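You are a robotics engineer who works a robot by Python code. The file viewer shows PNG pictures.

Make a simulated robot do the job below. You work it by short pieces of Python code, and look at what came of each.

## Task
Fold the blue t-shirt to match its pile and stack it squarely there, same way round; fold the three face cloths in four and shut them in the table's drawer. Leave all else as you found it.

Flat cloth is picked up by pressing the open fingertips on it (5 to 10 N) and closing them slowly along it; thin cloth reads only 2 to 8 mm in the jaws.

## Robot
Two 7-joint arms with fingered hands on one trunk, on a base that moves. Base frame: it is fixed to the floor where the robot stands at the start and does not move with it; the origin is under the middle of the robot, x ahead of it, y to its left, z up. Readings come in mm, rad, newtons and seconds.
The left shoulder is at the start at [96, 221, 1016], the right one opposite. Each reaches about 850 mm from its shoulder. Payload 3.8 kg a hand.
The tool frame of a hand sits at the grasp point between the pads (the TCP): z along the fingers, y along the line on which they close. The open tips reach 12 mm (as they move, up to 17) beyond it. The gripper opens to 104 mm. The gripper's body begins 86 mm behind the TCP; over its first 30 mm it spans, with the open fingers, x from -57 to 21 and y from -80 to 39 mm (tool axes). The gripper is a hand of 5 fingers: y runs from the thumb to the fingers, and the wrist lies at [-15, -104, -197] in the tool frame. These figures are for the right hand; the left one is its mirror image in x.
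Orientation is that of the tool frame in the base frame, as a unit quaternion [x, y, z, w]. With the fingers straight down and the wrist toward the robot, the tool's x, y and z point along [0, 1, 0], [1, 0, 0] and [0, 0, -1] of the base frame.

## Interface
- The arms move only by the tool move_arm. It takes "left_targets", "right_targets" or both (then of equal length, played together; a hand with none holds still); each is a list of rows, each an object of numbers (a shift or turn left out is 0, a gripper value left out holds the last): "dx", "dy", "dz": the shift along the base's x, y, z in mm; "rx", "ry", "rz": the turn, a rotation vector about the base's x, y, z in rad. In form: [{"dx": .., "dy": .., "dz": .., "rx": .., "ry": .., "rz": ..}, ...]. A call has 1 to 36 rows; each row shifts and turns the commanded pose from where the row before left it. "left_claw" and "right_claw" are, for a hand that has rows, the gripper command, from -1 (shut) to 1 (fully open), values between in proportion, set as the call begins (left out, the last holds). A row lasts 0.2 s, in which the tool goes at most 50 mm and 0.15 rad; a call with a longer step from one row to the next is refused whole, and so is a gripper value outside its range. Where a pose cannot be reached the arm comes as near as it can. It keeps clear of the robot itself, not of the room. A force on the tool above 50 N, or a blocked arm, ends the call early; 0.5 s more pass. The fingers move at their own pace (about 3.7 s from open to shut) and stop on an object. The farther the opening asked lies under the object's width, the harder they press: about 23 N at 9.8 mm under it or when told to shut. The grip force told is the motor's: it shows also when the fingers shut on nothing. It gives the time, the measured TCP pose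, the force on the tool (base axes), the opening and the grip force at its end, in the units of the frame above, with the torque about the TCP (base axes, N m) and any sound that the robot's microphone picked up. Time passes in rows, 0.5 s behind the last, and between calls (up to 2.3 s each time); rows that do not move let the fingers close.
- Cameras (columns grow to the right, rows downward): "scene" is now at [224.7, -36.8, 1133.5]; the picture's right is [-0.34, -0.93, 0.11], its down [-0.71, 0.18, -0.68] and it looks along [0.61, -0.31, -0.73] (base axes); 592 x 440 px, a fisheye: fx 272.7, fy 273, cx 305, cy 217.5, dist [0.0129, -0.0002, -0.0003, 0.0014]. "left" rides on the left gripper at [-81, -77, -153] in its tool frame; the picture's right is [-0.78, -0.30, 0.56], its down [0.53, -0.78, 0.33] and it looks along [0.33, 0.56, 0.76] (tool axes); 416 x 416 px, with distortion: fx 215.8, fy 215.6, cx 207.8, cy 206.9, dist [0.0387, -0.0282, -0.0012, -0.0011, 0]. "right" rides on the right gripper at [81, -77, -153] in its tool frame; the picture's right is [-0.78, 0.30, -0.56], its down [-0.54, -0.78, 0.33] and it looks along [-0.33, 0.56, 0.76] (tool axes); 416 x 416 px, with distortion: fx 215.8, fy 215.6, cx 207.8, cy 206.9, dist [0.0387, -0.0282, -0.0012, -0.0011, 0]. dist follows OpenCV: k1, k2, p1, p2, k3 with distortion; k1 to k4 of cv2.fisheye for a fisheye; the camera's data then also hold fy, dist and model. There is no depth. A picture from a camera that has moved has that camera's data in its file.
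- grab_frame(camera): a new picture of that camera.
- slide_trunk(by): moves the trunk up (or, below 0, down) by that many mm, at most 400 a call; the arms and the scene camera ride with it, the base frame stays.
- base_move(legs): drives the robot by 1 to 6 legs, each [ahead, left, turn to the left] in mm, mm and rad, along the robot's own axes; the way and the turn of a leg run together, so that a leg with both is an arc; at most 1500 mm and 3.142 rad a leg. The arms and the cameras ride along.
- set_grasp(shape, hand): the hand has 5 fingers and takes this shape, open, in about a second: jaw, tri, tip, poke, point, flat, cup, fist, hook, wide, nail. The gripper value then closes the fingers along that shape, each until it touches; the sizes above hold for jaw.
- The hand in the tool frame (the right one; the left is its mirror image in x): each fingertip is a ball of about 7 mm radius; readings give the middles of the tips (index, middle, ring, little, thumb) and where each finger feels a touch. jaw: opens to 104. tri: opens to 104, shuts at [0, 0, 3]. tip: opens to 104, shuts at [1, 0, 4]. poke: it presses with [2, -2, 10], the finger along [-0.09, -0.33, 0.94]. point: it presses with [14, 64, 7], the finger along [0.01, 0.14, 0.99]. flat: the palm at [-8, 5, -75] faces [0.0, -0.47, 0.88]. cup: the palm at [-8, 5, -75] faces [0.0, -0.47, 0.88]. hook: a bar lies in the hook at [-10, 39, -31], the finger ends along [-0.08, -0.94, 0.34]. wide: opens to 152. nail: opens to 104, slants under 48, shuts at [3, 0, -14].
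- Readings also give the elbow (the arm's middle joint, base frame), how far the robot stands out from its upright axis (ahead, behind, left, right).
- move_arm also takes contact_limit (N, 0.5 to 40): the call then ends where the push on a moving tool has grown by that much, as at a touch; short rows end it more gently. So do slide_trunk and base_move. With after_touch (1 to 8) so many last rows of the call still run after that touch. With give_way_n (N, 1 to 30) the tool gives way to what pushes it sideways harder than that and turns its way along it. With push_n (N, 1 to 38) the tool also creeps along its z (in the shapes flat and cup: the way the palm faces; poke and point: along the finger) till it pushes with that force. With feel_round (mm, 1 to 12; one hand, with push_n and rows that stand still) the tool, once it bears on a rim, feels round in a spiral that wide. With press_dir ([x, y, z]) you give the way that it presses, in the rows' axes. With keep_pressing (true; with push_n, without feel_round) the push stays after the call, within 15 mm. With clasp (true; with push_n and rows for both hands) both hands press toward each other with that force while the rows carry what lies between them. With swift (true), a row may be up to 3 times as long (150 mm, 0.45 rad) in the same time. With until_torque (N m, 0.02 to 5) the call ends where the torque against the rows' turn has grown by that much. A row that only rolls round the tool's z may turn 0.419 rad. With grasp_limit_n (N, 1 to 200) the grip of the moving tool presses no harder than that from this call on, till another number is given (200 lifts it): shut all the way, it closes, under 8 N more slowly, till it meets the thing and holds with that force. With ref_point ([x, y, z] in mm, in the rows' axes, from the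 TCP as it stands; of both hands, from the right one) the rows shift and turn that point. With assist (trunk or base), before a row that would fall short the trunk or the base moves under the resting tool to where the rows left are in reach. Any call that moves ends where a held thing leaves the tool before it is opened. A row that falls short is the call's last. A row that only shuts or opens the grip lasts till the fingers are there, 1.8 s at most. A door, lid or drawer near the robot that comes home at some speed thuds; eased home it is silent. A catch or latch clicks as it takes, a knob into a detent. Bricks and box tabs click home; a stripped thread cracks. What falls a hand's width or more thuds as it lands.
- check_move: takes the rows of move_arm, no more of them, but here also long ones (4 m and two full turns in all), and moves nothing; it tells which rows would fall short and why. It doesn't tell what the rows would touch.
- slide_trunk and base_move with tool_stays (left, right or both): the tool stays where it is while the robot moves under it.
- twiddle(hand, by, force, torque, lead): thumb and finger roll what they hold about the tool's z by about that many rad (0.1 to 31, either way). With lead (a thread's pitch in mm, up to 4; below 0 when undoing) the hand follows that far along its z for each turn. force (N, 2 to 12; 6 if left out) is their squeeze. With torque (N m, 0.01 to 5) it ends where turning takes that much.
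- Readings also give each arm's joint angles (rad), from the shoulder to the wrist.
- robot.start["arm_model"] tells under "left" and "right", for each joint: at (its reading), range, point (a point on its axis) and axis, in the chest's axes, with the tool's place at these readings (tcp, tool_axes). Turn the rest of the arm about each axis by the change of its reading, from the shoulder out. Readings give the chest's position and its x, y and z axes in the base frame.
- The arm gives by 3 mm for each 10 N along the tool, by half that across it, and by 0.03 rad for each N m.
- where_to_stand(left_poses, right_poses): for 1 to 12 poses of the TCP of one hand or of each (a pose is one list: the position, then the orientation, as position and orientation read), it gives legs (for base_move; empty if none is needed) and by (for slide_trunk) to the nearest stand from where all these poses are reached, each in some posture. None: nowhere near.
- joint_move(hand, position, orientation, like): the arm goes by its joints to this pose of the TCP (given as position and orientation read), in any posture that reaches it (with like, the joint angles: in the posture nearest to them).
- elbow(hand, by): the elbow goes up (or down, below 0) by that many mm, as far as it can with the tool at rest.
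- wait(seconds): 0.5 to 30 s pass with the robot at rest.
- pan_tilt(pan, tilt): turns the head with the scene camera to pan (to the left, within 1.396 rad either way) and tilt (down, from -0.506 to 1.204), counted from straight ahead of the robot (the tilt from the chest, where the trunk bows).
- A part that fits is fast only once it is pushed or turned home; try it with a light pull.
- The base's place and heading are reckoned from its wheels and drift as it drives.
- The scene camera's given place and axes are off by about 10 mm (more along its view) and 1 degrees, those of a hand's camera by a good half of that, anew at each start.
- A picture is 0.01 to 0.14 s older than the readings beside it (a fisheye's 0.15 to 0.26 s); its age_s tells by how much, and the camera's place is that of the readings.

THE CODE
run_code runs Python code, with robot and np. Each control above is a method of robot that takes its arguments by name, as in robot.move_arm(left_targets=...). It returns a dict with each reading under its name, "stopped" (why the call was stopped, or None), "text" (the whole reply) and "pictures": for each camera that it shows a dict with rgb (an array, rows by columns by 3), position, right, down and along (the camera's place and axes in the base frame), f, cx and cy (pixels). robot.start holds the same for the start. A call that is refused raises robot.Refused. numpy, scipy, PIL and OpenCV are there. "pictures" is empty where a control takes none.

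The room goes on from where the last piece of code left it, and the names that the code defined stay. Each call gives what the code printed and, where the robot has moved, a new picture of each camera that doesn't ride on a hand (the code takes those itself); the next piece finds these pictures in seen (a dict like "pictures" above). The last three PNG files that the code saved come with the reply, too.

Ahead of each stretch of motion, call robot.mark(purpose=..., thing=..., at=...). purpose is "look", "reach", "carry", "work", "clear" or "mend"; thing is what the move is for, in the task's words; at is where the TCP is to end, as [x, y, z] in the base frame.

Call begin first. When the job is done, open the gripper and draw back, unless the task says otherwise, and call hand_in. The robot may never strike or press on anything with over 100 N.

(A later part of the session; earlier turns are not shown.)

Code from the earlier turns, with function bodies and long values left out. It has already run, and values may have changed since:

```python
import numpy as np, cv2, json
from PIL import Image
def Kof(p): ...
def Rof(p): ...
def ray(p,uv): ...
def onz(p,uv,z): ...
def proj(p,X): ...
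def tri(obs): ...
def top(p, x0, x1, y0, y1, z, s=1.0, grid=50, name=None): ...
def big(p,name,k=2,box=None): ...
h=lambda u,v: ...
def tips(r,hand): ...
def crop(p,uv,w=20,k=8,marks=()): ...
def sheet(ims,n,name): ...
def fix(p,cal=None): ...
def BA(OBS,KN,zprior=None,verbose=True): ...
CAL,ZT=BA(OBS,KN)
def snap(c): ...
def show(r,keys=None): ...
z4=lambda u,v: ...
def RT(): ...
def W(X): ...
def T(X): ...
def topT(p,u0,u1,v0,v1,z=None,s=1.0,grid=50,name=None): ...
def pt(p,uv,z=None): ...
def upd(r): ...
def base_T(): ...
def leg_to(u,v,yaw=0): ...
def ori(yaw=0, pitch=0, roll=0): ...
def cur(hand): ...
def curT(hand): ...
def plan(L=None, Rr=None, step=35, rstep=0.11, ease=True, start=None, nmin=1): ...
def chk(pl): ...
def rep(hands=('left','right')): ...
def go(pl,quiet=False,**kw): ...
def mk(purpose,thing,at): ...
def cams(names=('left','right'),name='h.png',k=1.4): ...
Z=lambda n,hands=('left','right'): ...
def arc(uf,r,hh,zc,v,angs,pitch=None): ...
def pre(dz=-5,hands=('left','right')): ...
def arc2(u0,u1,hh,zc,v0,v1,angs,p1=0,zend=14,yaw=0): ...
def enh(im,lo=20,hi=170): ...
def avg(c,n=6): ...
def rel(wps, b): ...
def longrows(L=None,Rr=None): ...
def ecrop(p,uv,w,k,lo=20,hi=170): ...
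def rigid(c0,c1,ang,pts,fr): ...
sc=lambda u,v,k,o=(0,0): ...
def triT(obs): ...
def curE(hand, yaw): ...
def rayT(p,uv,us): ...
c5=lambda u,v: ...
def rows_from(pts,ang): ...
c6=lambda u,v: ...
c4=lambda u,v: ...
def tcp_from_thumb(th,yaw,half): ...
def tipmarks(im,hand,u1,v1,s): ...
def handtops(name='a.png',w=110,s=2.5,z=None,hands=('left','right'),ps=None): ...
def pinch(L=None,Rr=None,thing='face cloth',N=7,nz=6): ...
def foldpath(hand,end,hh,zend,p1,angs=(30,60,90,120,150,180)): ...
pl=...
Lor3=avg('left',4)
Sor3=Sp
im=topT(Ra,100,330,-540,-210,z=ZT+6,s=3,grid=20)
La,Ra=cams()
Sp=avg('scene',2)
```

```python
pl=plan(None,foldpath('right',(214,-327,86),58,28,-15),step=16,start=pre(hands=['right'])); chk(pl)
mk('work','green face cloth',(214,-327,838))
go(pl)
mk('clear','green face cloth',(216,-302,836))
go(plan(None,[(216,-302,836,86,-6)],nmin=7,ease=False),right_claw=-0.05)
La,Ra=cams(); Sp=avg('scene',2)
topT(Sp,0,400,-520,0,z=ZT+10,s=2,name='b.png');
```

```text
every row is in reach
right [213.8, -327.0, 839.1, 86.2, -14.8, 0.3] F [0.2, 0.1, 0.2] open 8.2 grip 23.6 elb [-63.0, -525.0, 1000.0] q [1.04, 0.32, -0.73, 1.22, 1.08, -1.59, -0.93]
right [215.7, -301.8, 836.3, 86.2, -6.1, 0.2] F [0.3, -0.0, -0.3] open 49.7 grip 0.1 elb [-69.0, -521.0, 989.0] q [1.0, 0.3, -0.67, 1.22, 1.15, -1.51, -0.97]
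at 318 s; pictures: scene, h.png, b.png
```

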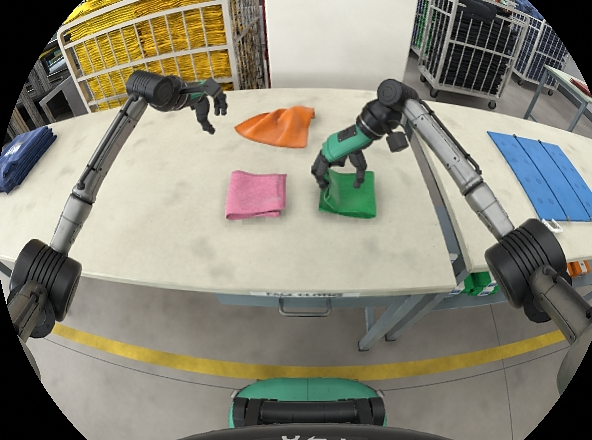

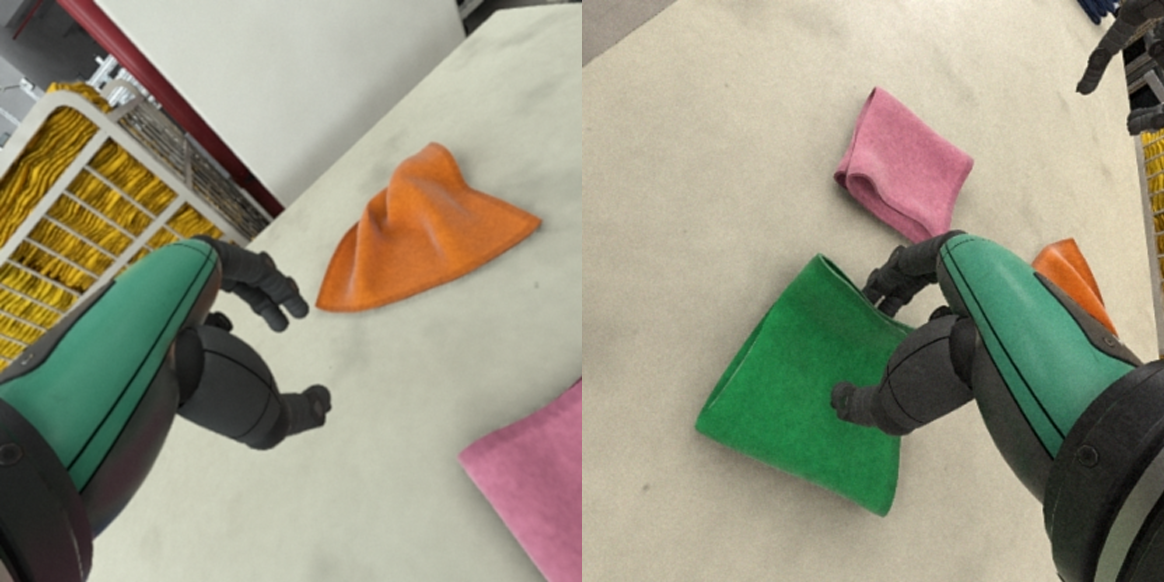

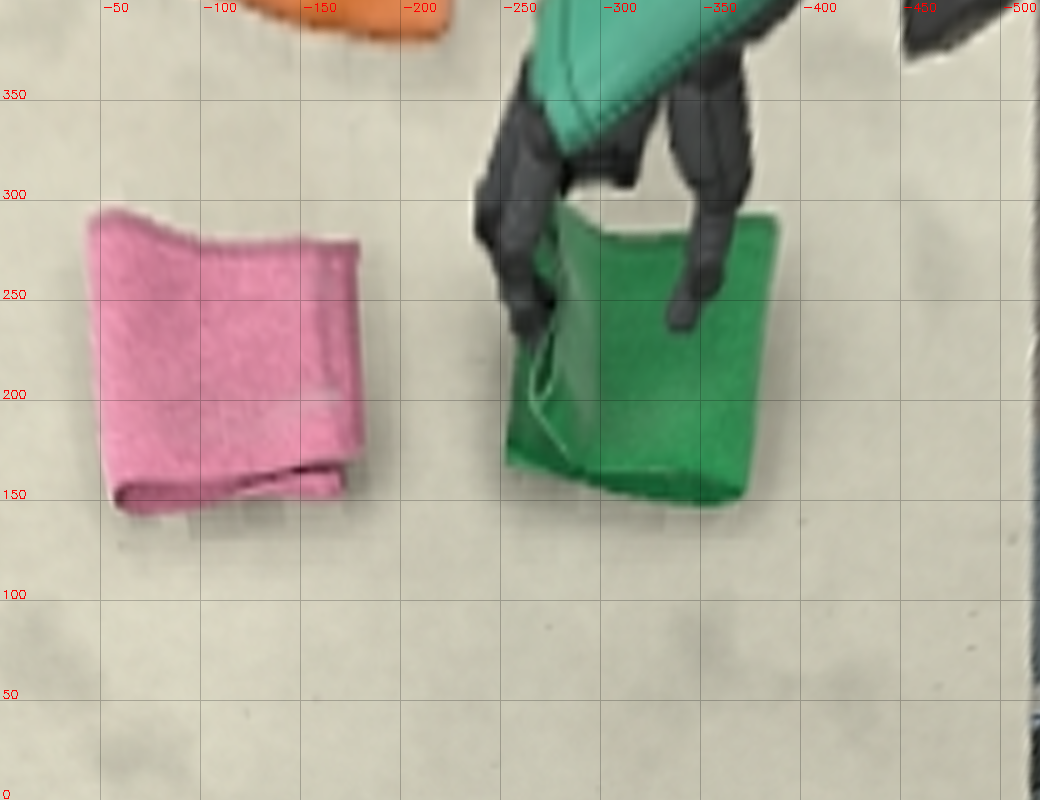

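```python
def campose(hand,c):
    p=dict(La if hand=='left' else Ra); R_=ori(*c[3:]); m=-1 if hand=='left' else 1
    p['position']=W(c[:3])+R_.apply([81*m,-77,-153])
    p['right']=R_.apply([-.78,.30*m,-.56*m]);p['down']=R_.apply([-.535*m,-.78,.33]);p['along']=R_.apply([-.33*m,.56,.76]); return fix(p)
pc=campose('left',(104.9,750.6,899.9,-90.1,0,0))
for uv in((520,105),(520,245),(468,262)): print(uv,[(np.array(q)-[-290,702,0]).tolist() for q in rayT(pc,sc(*uv,1.4),[-290+x for x in(140,160,180,230)])])
pc=campose('left',(83.9,-246.2,842.1,-21.4,0.9,0))
big(Sor3,'a.png',8,(215,90,345,160))
Image.fromarray(np.hstack([ecrop(Lor3,(305,165),90,3,20,230),ecrop(Sor3,(305,300),45,6,20,200)])).save('b.png')
print('A',triT([(fix(Sor3),(234,129.5)),(fix(Lor3),sc(316,307,1.4))]),'B',triT([(fix(Sor3),(305,147.5)),(fix(Lor3),sc(542,222,1.4))]))
print('handle L',triT([(fix(Sor3),(281,312)),(pc,sc(400,540,1.4))]),'R',triT([(fix(Sor3),(328,314)),(pc,sc(505,455,1.4))]))
topT(Sor3,350,680,-300,50,z=ZT+5,s=2.5,grid=20,name='c.png');
```

```text
(520, 105) [[140.0, -127.0, 753.0], [160.0, -99.0, 788.0], [180.0, -71.0, 822.0], [230.0, 0.0, 907.0]]
(520, 245) [[140.0, -120.0, 450.0], [160.0, -93.0, 519.0], [180.0, -65.0, 587.0], [230.0, 3.0, 759.0]]
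(468, 262) [[140.0, -357.0, -46.0], [160.0, -303.0, 79.0], [180.0, -249.0, 204.0], [230.0, -113.0, 517.0]]
A (array([506.,  -5., 794.]), array([2.4, 2.4])) B (array([ 387., -224.,  810.]), array([2.5, 2.5]))
handle L (array([ -12., -172.,  701.]), array([4.1, 4.1])) R (array([ -19., -273.,  700.]), array([0., 0.]))
at 318 s; pictures: a.png, b.png, c.png
```

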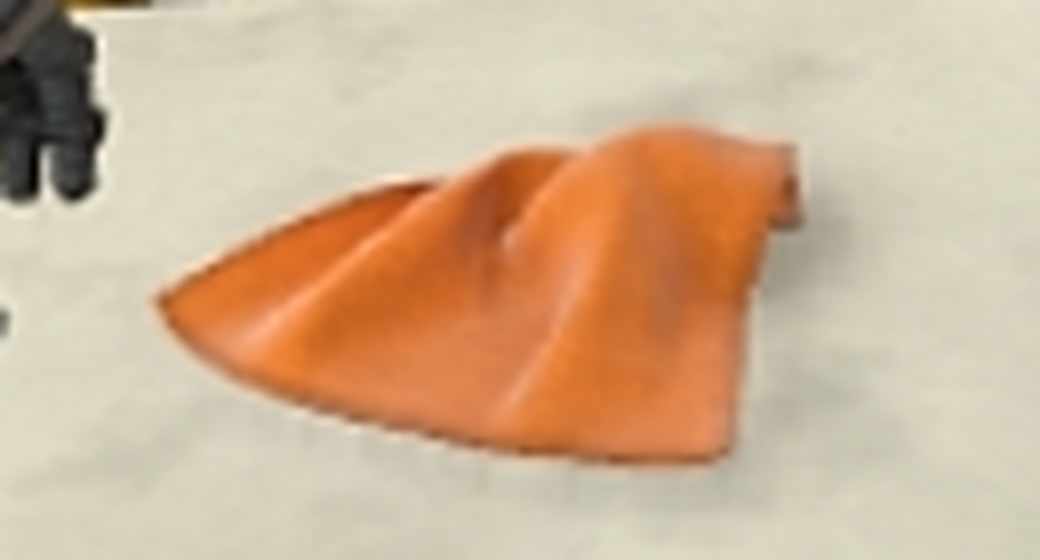

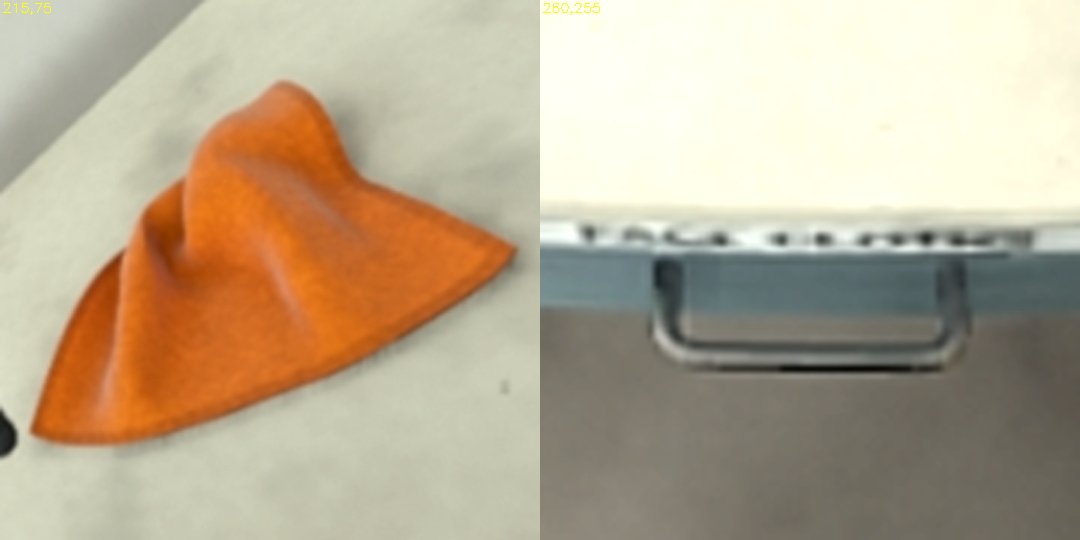

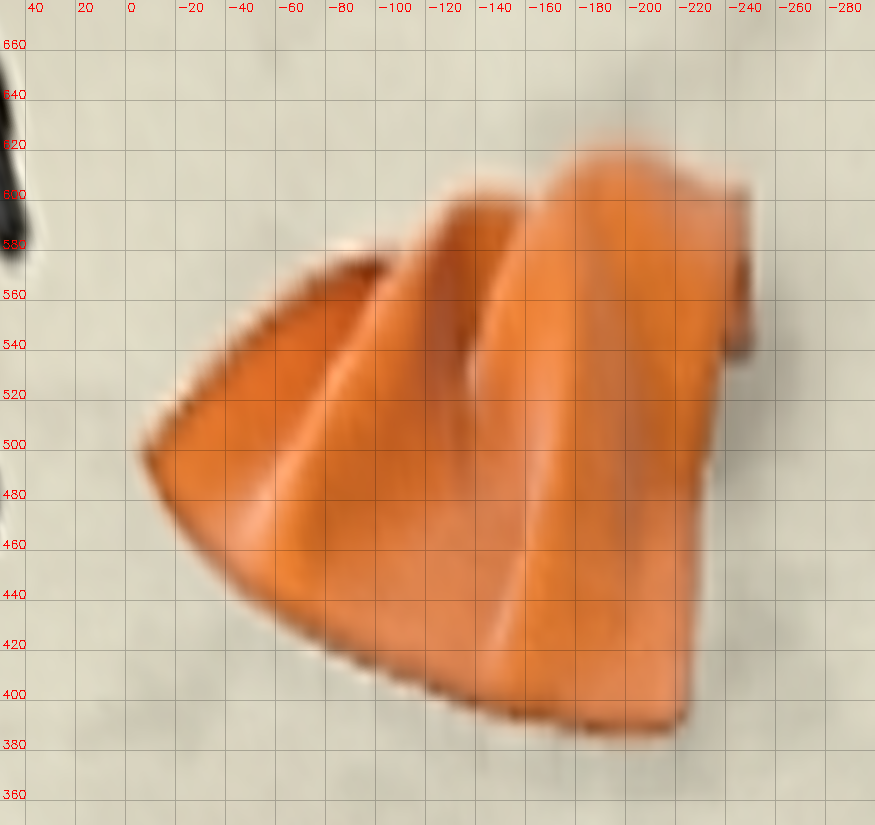

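```python
b6=(-238,-60,-15)
Lw=[(330,-20,940,-10,15),(335,-40,938,-15,12)]+rel([(490,-36,905,-55,0.5)],b6)
Rw=[(217,-281,842,86,-4),(222,-282,890,78,0)]+rel([(412,-200,900,10,0.5)],b6)
print(np.round(Lw[-1]),np.round(Rw[-1]))
pl=plan(Lw,Rw,step=30,rstep=.125); chk(pl)
chk(longrows(Lw+rel([(498,-42,816,-55,0.5),(470,-30,1090,-35,20)],b6),Rw+rel([(419,-200,811,10,0.5),(405,-208,1085,0,20)],b6)))
mk('reach','orange face cloth',(490,-36,905))
go(pl,left_claw=-0.27,right_claw=-0.27)
Sg=avg('scene',2)
r=upd(robot.base_move(legs=[leg_to(b6[0],b6[1],np.radians(b6[2]))])); print(base_T()); rep()
La,Ra=cams(); Sp=avg('scene',3)
topT(Sp,100,680,-450,100,z=ZT+6,s=1.6,name='b.png')
handtops(ps=(La,Ra),z=ZT+6)
```

```text
[345. -17. 905. -40.   0.   0.] [ 312. -195.  900.   25.    0.    0.]
every row is in reach
every row is in reach
left [344.5, -16.8, 905.2, -39.5, 0.3, 0.2] F [0.1, -0.3, 0.1] open 38.0 grip 0.0 elb [-51.0, 94.0, 1048.0] q [1.21, 0.42, -0.6, 0.92, 1.07, -1.24, -0.55]
right [312.3, -196.0, 900.0, 25.1, 0.4, -0.3] F [0.4, -0.0, -0.2] open 36.6 grip 0.0 elb [-42.0, -433.0, 1019.0] q [1.14, 0.0, -0.71, 1.07, 0.48, -1.25, 0.22]
(np.float64(-238.8), np.float64(-63.0), np.float64(-0.269))
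left [488.3, -40.6, 905.7, -55.1, 0.3, 0.2] F [0.0, -0.2, -0.1] open 38.0 grip 0.1 elb [137.0, 172.0, 1048.0] q [1.21, 0.42, -0.6, 0.92, 1.07, -1.24, -0.55]
right [409.4, -204.8, 899.9, 9.5, 0.5, -0.3] F [0.3, -0.0, -0.7] open 36.6 grip 0.0 elb [4.0, -338.0, 1019.0] q [1.14, -0.0, -0.71, 1.07, 0.48, -1.24, 0.22]
at 324 s; pictures: scene, h.png, b.png, a.png
```

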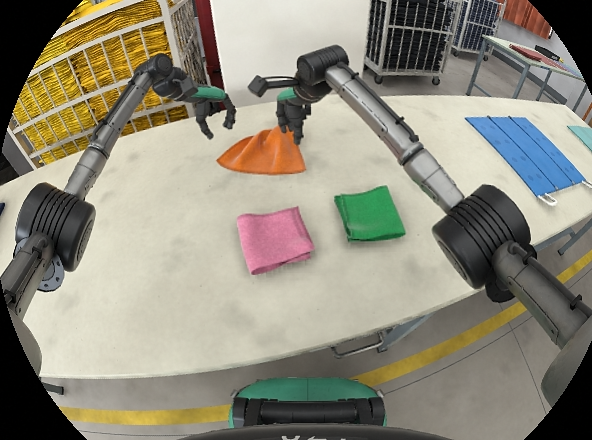

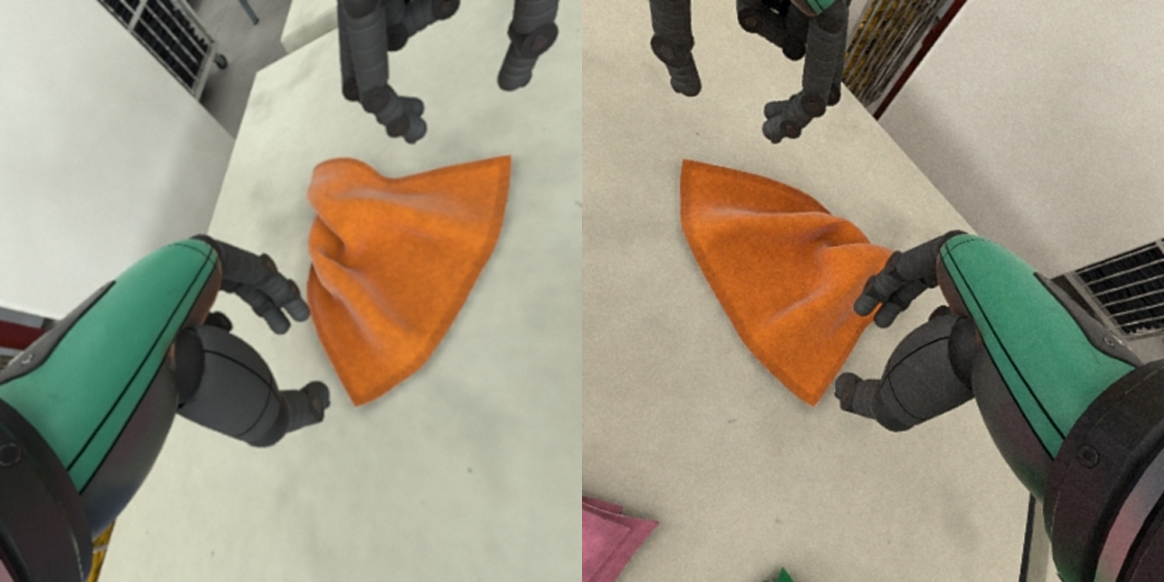

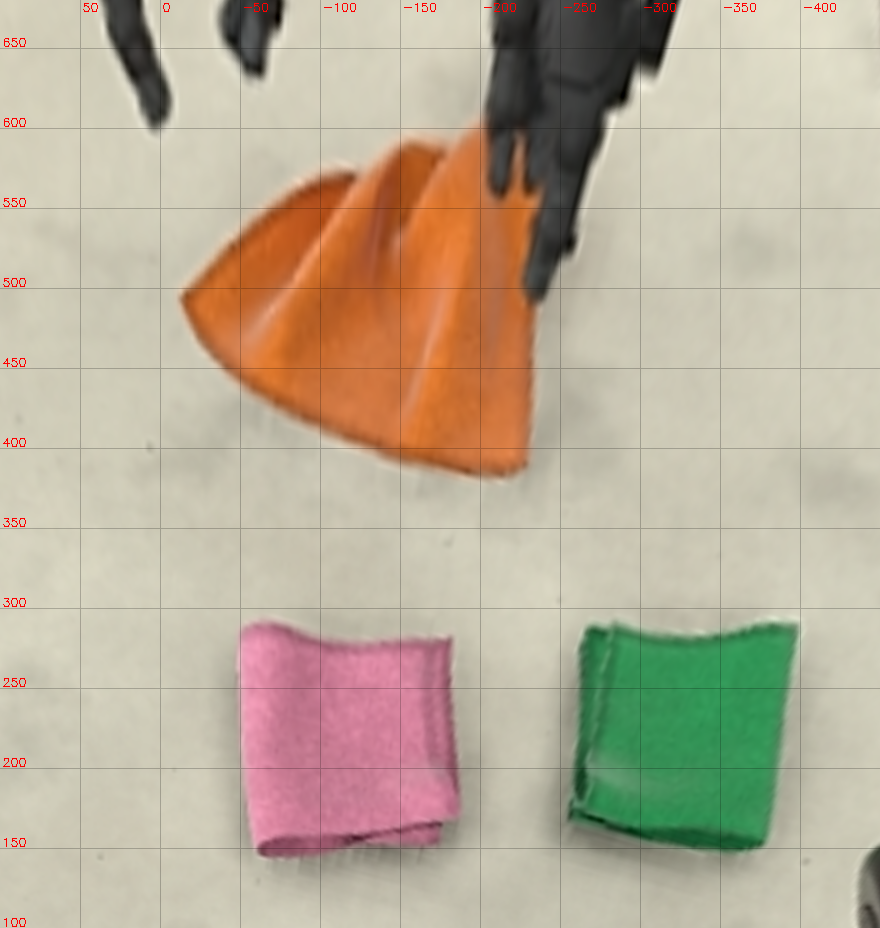

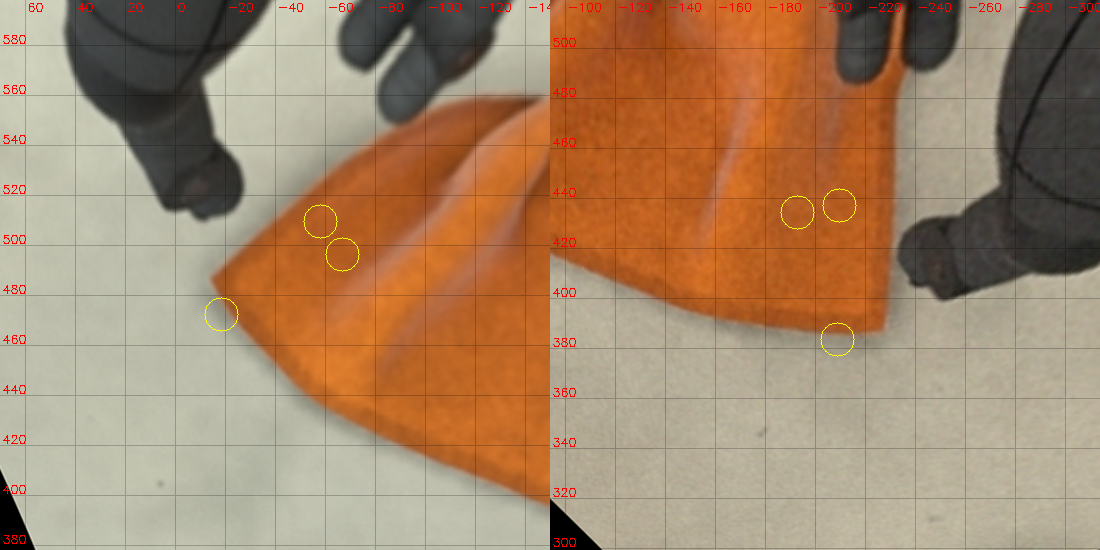

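```python
pinch([(494,-52,850,-52,0.5),(494,-53,822,-52,0.5)],[(418,-204,845,10,0.5),(418,-204,817,10,0.5)],'orange face cloth',nz=6)
La,Ra=cams(); Sp=avg('scene',2)
```

```text
left [493.8, -53.3, 817.3, -52.0, 0.9, 0.1] F [-0.6, 0.6, 7.3] open 37.5 grip 0.0 elb [129.0, 147.0, 1027.0] q [1.14, 0.33, -0.6, 0.73, 1.03, -1.03, -0.62]
right [418.5, -203.4, 810.9, 10.1, 0.8, -0.0] F [0.3, -1.0, 6.5] open 39.4 grip 0.0 elb [-0.0, -325.0, 1008.0] q [1.1, -0.03, -0.8, 0.85, 0.51, -0.99, 0.18]
left [493.9, -53.2, 818.1, -52.0, 0.6, 0.2] F [0.2, 0.7, 6.8] open 0.0 grip 22.7 elb [129.0, 147.0, 1027.0] q [1.14, 0.33, -0.61, 0.73, 1.03, -1.04, -0.61]
right [417.6, -202.3, 811.1, 10.1, 0.8, 0.2] F [-0.8, 0.4, 6.2] open 0.0 grip 22.8 elb [-0.0, -327.0, 1007.0] q [1.1, -0.03, -0.8, 0.86, 0.51, -0.99, 0.18]
left gap [10.4 12.6] x [-10.    9.3  -0.3]
right gap [13.5 13.9] x [ 8.  -8.7 -1.3]
at 330 s; pictures: scene, h.png
```

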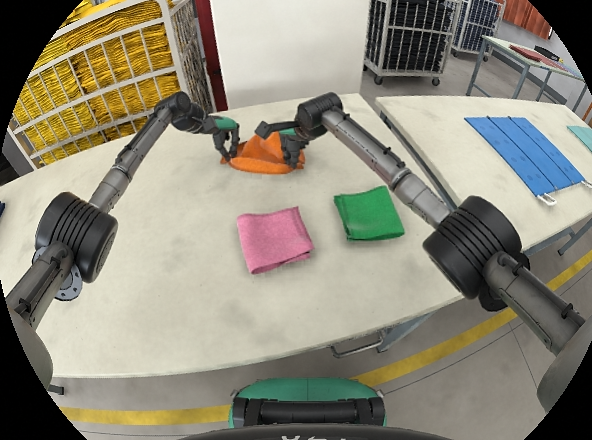

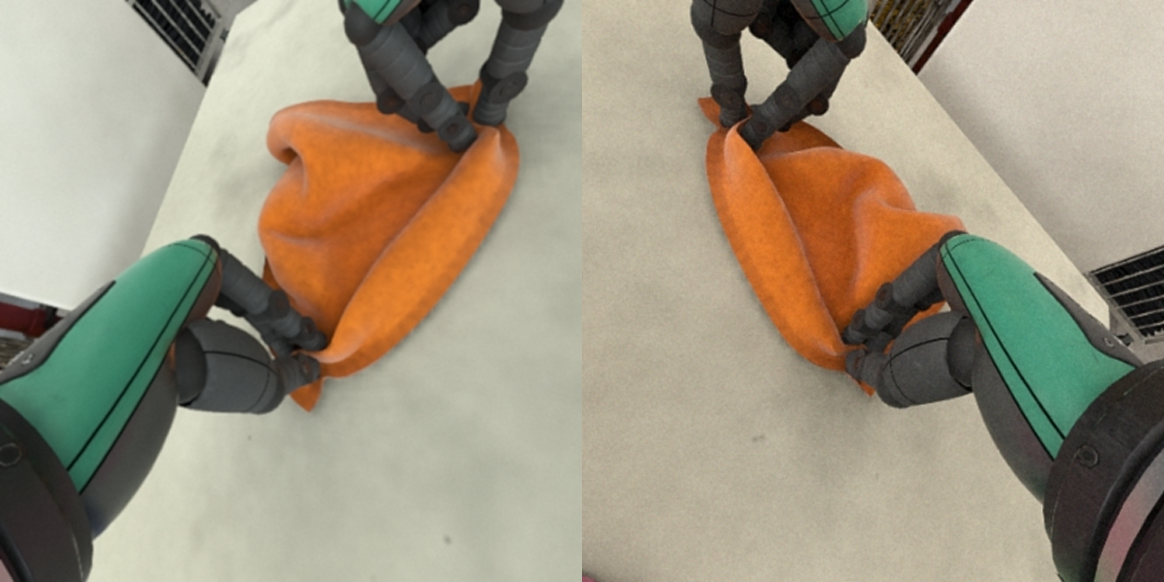

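```python
Lw=[(488,-47,880,-45,3),(470,-35,1000,-35,15),(455,-29,1095,-30,25)]
Rw=[(420,-207,874,7,3),(415,-211,995,2,15),(406,-211,1090,0,25)]
pl=plan(Lw,Rw,step=30,start=pre()); chk(pl)
mk('carry','orange face cloth',Lw[-1])
go(pl)
La,Ra=cams(); Sp=avg('scene',2); big(Sp,'a.png',4,(160,0,400,200))
```

```text
every row is in reach
left [454.2, -29.9, 1095.2, -29.7, 24.9, -0.6] F [-0.6, -4.3, -0.9] open 0.0 grip 22.7 elb [109.0, 243.0, 1029.0] q [1.04, 0.64, -0.4, 1.71, 0.75, -1.22, 0.23]
right [406.0, -210.7, 1090.8, -0.0, 24.9, -0.0] F [-0.3, 4.5, -0.1] open 0.0 grip 23.2 elb [4.0, -397.0, 1056.0] q [1.29, 0.2, -0.81, 1.53, 0.37, -1.29, 0.62]
at 336 s; pictures: scene, h.png, a.png
```

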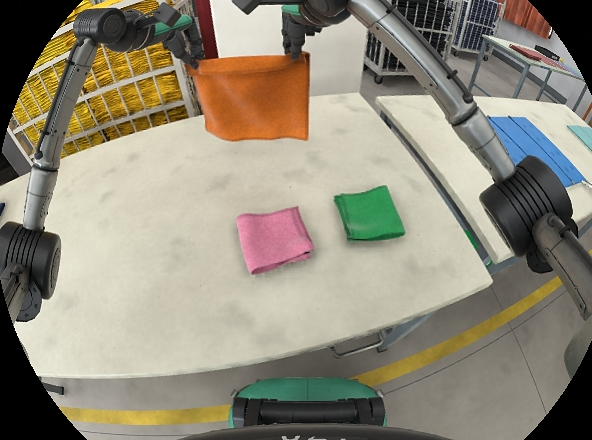

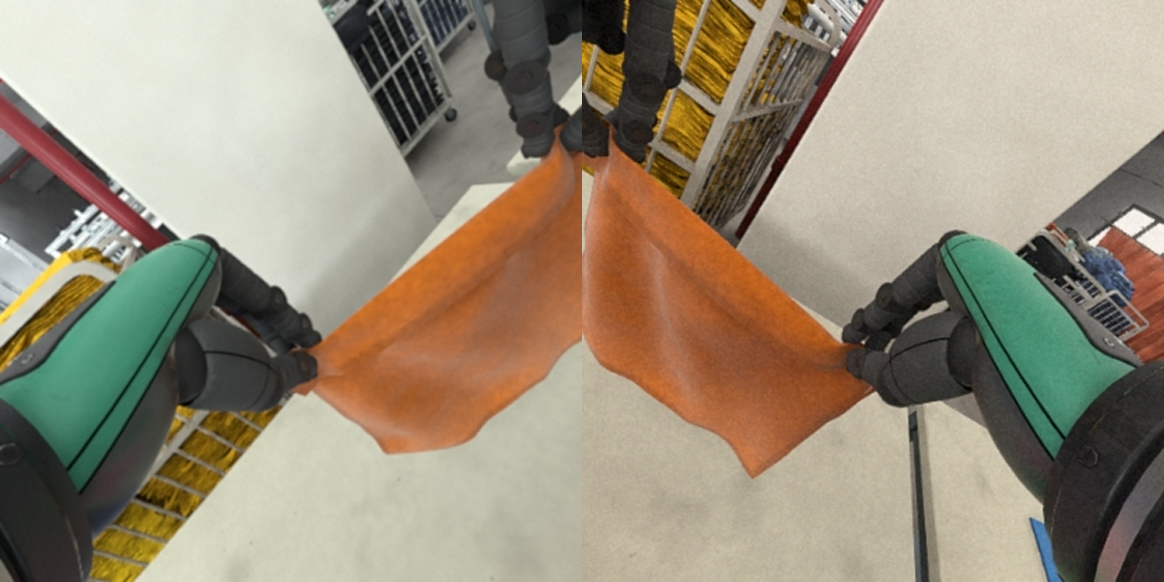

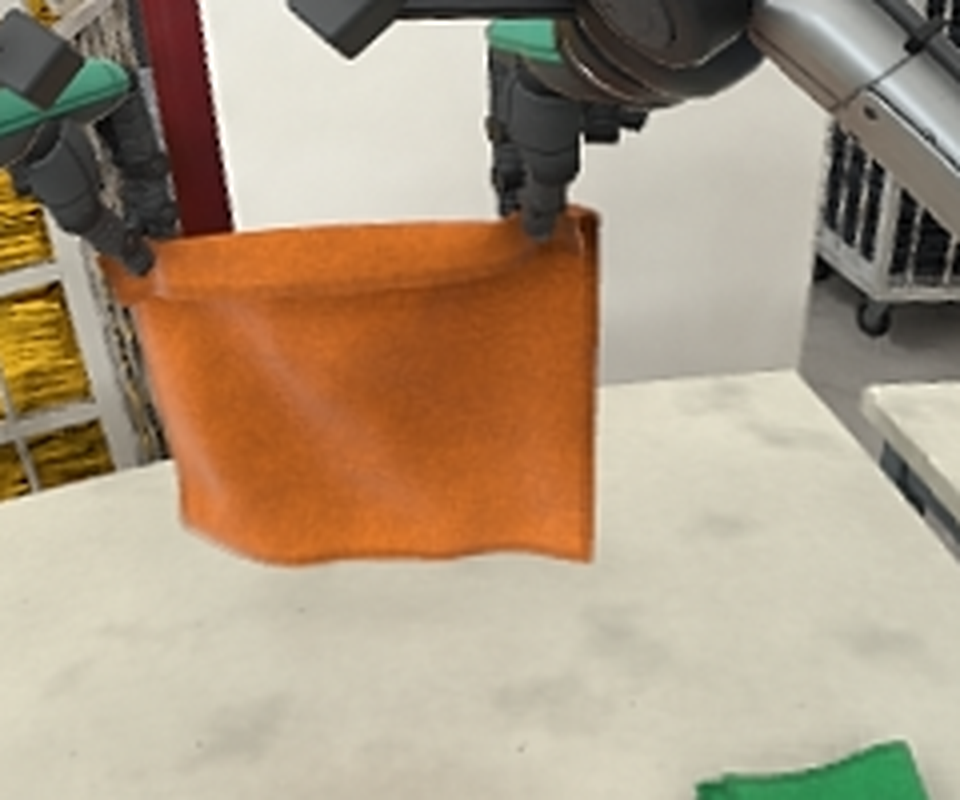

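```python
mk('carry','orange face cloth',(300,240,1095))
r=upd(robot.base_move(legs=[leg_to(-400,150,0)])); print(base_T()); rep()
cl,cr=curT('left'),curT('right'); vm=(cl[1]+cr[1])/2; print(vm)
path=[(305,1040,25),(285,1005,24),(230,950,18),(165,885,8),(120,850,0)]
Lw=[(u,vm+91.5,z,-15,p) for u,z,p in path]; Rw=[(u,vm-91.5,z-5,15,p) for u,z,p in path]
pl=plan(Lw,Rw,step=22); chk(pl)
mk('carry','orange face cloth',Lw[-1])
go(pl)
La,Ra=cams(); Sp=avg('scene',3)
topT(Sp,0,450,-100,400,s=2,name='b.png');
a=topT(La,60,400,-10,330,s=1.7,grid=20);b=topT(Ra,60,400,-10,330,s=1.7,grid=20); Image.fromarray(np.hstack([a,b])).save('a.png')
```

```text
(np.float64(-401.1), np.float64(152.8), np.float64(0.001))
left [259.4, 359.6, 1093.8, -14.7, 24.8, -0.2] F [0.7, -4.5, -0.9] open 0.0 grip 23.4 elb [-145.0, 534.0, 1029.0] q [1.04, 0.64, -0.4, 1.71, 0.75, -1.22, 0.23]
right [260.6, 172.3, 1089.5, 15.1, 24.8, 0.0] F [-1.3, 3.8, 0.2] open 0.0 grip 23.0 elb [-81.0, -110.0, 1056.0] q [1.29, 0.2, -0.81, 1.53, 0.37, -1.29, 0.62]
265.9592727230993
every row is in reach
left [117.8, 358.9, 850.1, -14.9, 0.3, -0.2] F [0.1, -2.0, -0.4] open 0.0 grip 23.0 elb [-250.0, 571.0, 967.0] q [0.5, 0.8, -0.44, 1.99, 0.69, -1.26, 0.38]
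right [117.6, 176.9, 845.7, 14.9, 0.2, -0.3] F [0.3, 1.7, -0.4] open 0.0 grip 23.0 elb [-148.0, -134.0, 956.0] q [0.88, 0.29, -0.98, 1.76, 0.34, -1.44, 0.77]
at 344 s; pictures: scene, h.png, b.png, a.png
```

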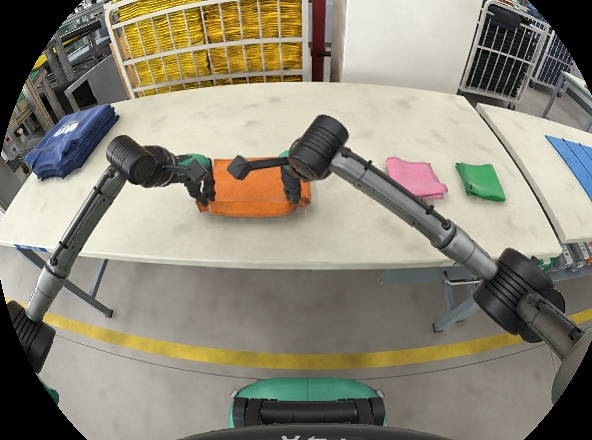

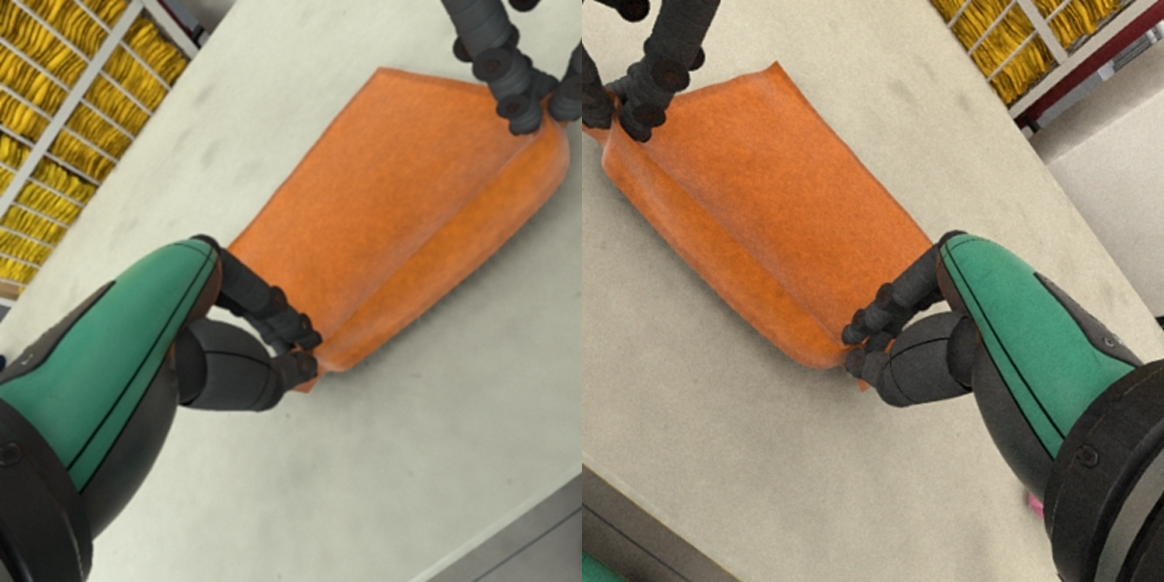

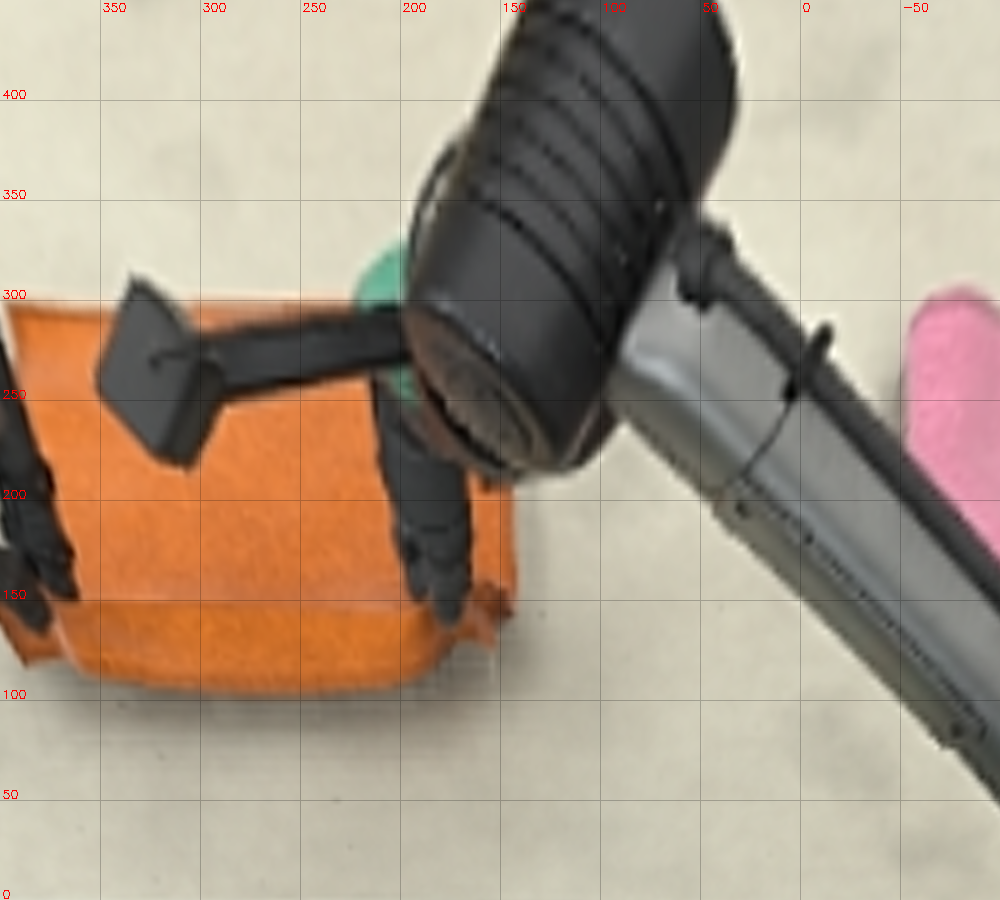

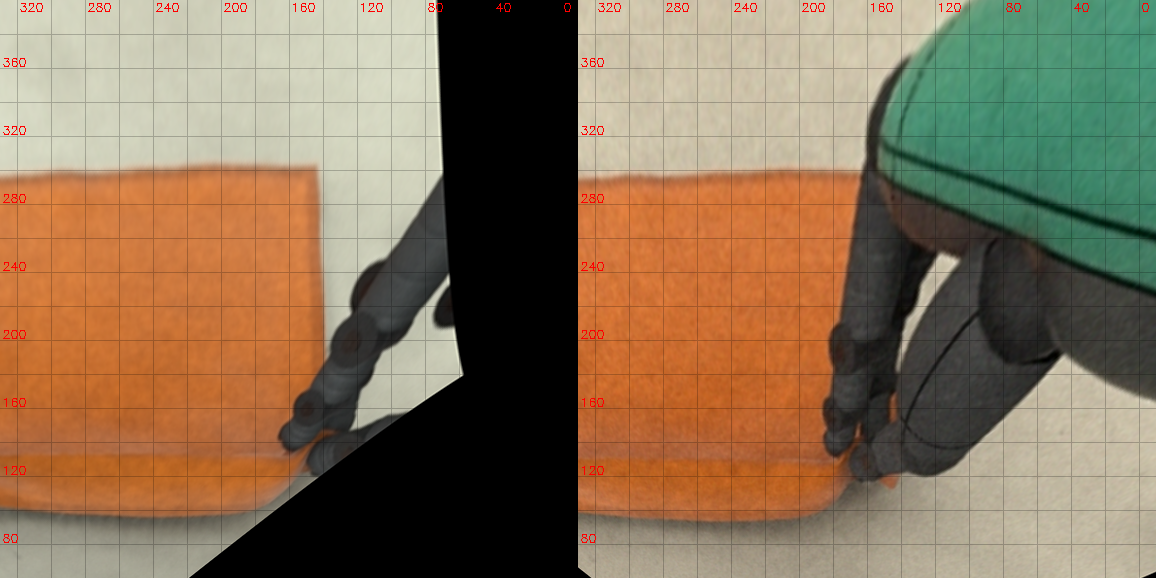

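```python
print(curT('left'),curT('right'),base_T())
s=snap('scene'); big(s,'s.png',2)
La,Ra=cams()
```

```text
[ 1.17806847e+02  3.58945991e+02  8.50100000e+02 -1.48709560e+01
  2.89124115e-01 -1.85990189e-01] [ 1.17645665e+02  1.76856496e+02  8.45700000e+02  1.48918694e+01
  2.31610729e-01 -2.53949290e-01] (np.float64(-401.5), np.float64(153.1), np.float64(0.001))
at 344 s; pictures: s.png, h.png
```

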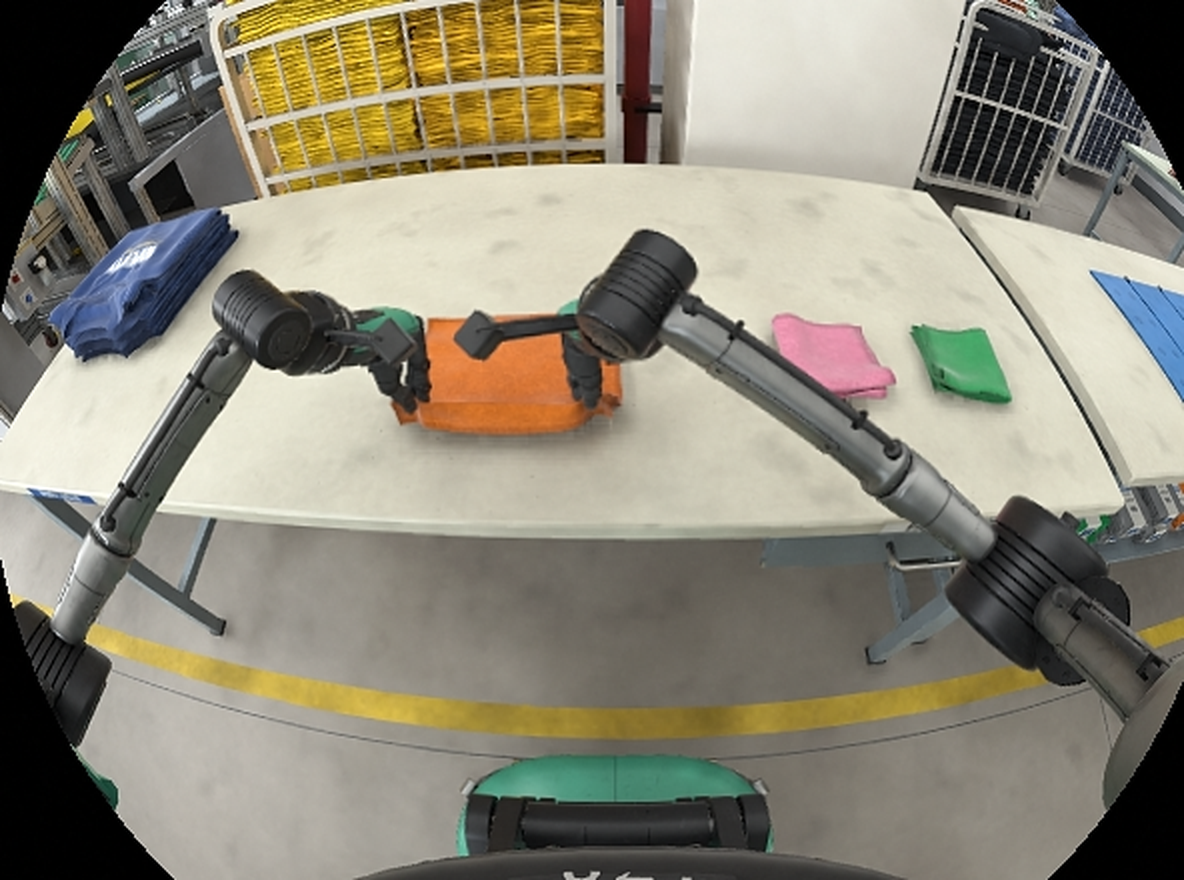

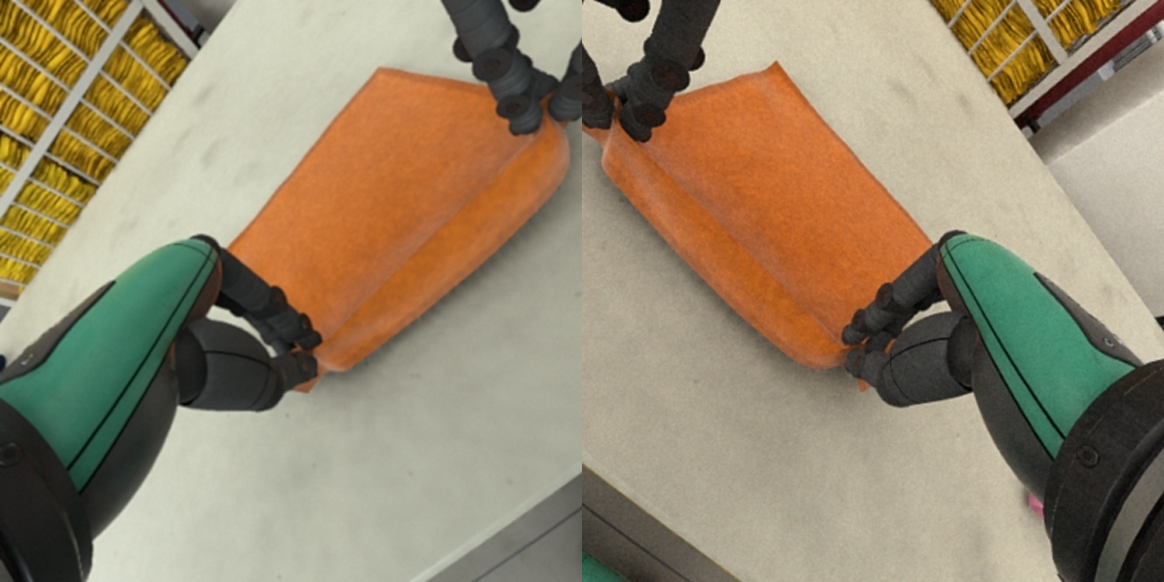

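```python
L=[(135,359,869,-15,-2),(165,359.5,882,-15,-5),(200,360,877,-15,-8),(230,360,857,-15,-11),(244,360,834,-15,-12)]
Rr=[(u,v,z-4,15,p) for (u,_,z,_,p),v in zip(L,(177,177,177,177,177))]
Rr[-1]=(246,)+Rr[-1][1:]
pl=plan(L,Rr,step=22)
chk(pl)
mk('work','orange face cloth',L[-1])
go(pl)
La,Ra=cams(); handtops(ps=(La,Ra),z=ZT+8)
```

```text
every row is in reach
left [244.6, 360.0, 834.8, -15.2, -12.2, 0.1] F [-0.2, -2.2, 0.4] open 0.0 grip 23.6 elb [-125.0, 476.0, 1005.0] q [1.03, 0.43, -0.63, 1.14, 0.73, -1.34, 0.06]
right [247.7, 176.3, 829.9, 15.3, -11.9, 0.3] F [0.9, 1.6, -0.8] open 0.0 grip 23.0 elb [-84.0, -34.0, 1049.0] q [1.27, -0.05, -0.98, 0.74, 0.68, -1.21, 0.4]
at 347 s; pictures: scene, h.png, a.png
```

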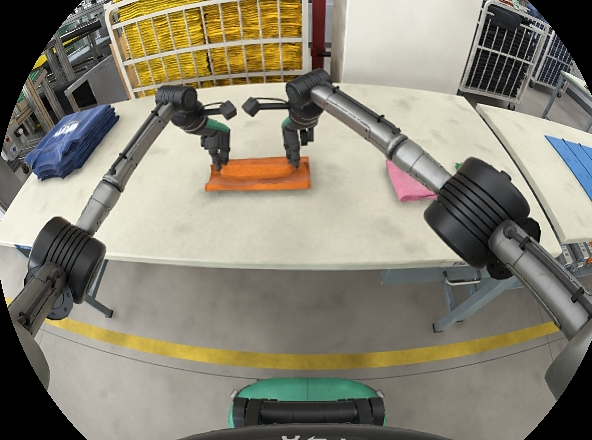

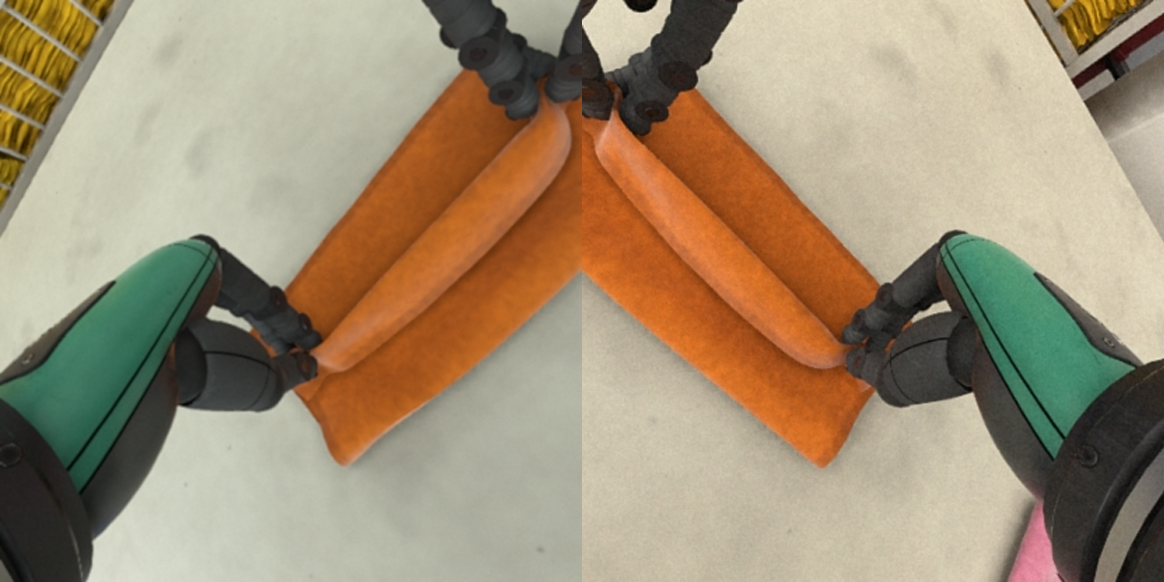

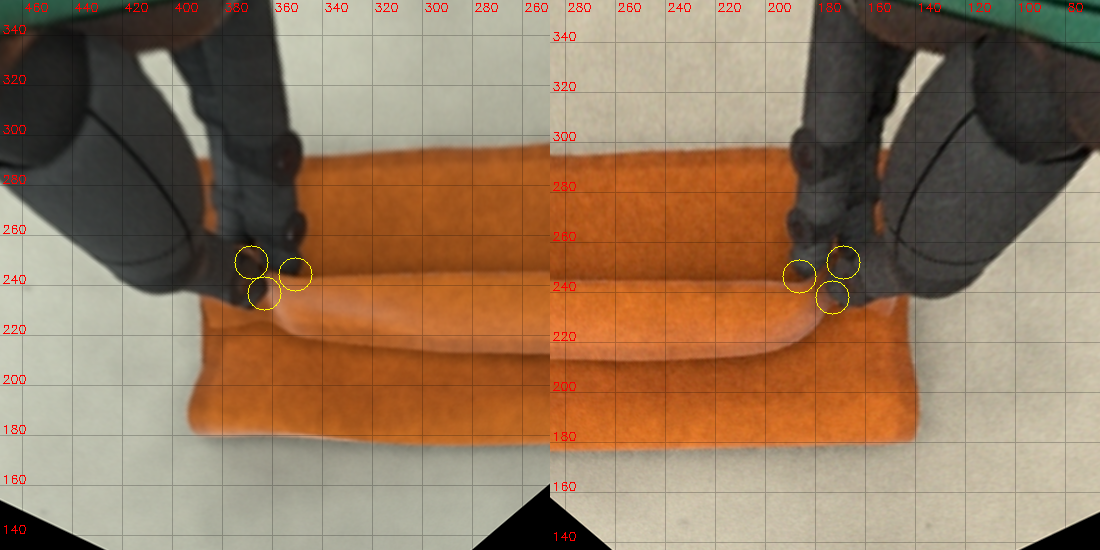

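```python
cl,cr=curT('left'),curT('right')
mk('clear','orange face cloth',(cl[0]+24,cl[1],cl[2]+2))
pl=plan([(cl[0]+24,cl[1],cl[2]+1,-15,-5)],[(cr[0]+24,cr[1],cr[2]+1,15,-5)],nmin=7,ease=False)
go(pl,left_claw=-0.2,right_claw=-0.2)
La,Ra=cams(); handtops(ps=(La,Ra),z=ZT+8)
```

```text
left [268.8, 359.4, 836.2, -15.2, -4.9, 0.2] F [0.1, -0.3, 0.0] open 43.2 grip 0.2 elb [-128.0, 476.0, 1000.0] q [1.01, 0.43, -0.6, 1.14, 0.71, -1.21, 0.04]
right [271.6, 175.6, 830.5, 14.9, -5.0, -0.1] F [0.4, -0.0, -0.4] open 41.6 grip 0.0 elb [-83.0, -43.0, 1050.0] q [1.28, -0.01, -1.06, 0.76, 0.69, -1.08, 0.45]
at 349 s; pictures: scene, h.png, a.png
```

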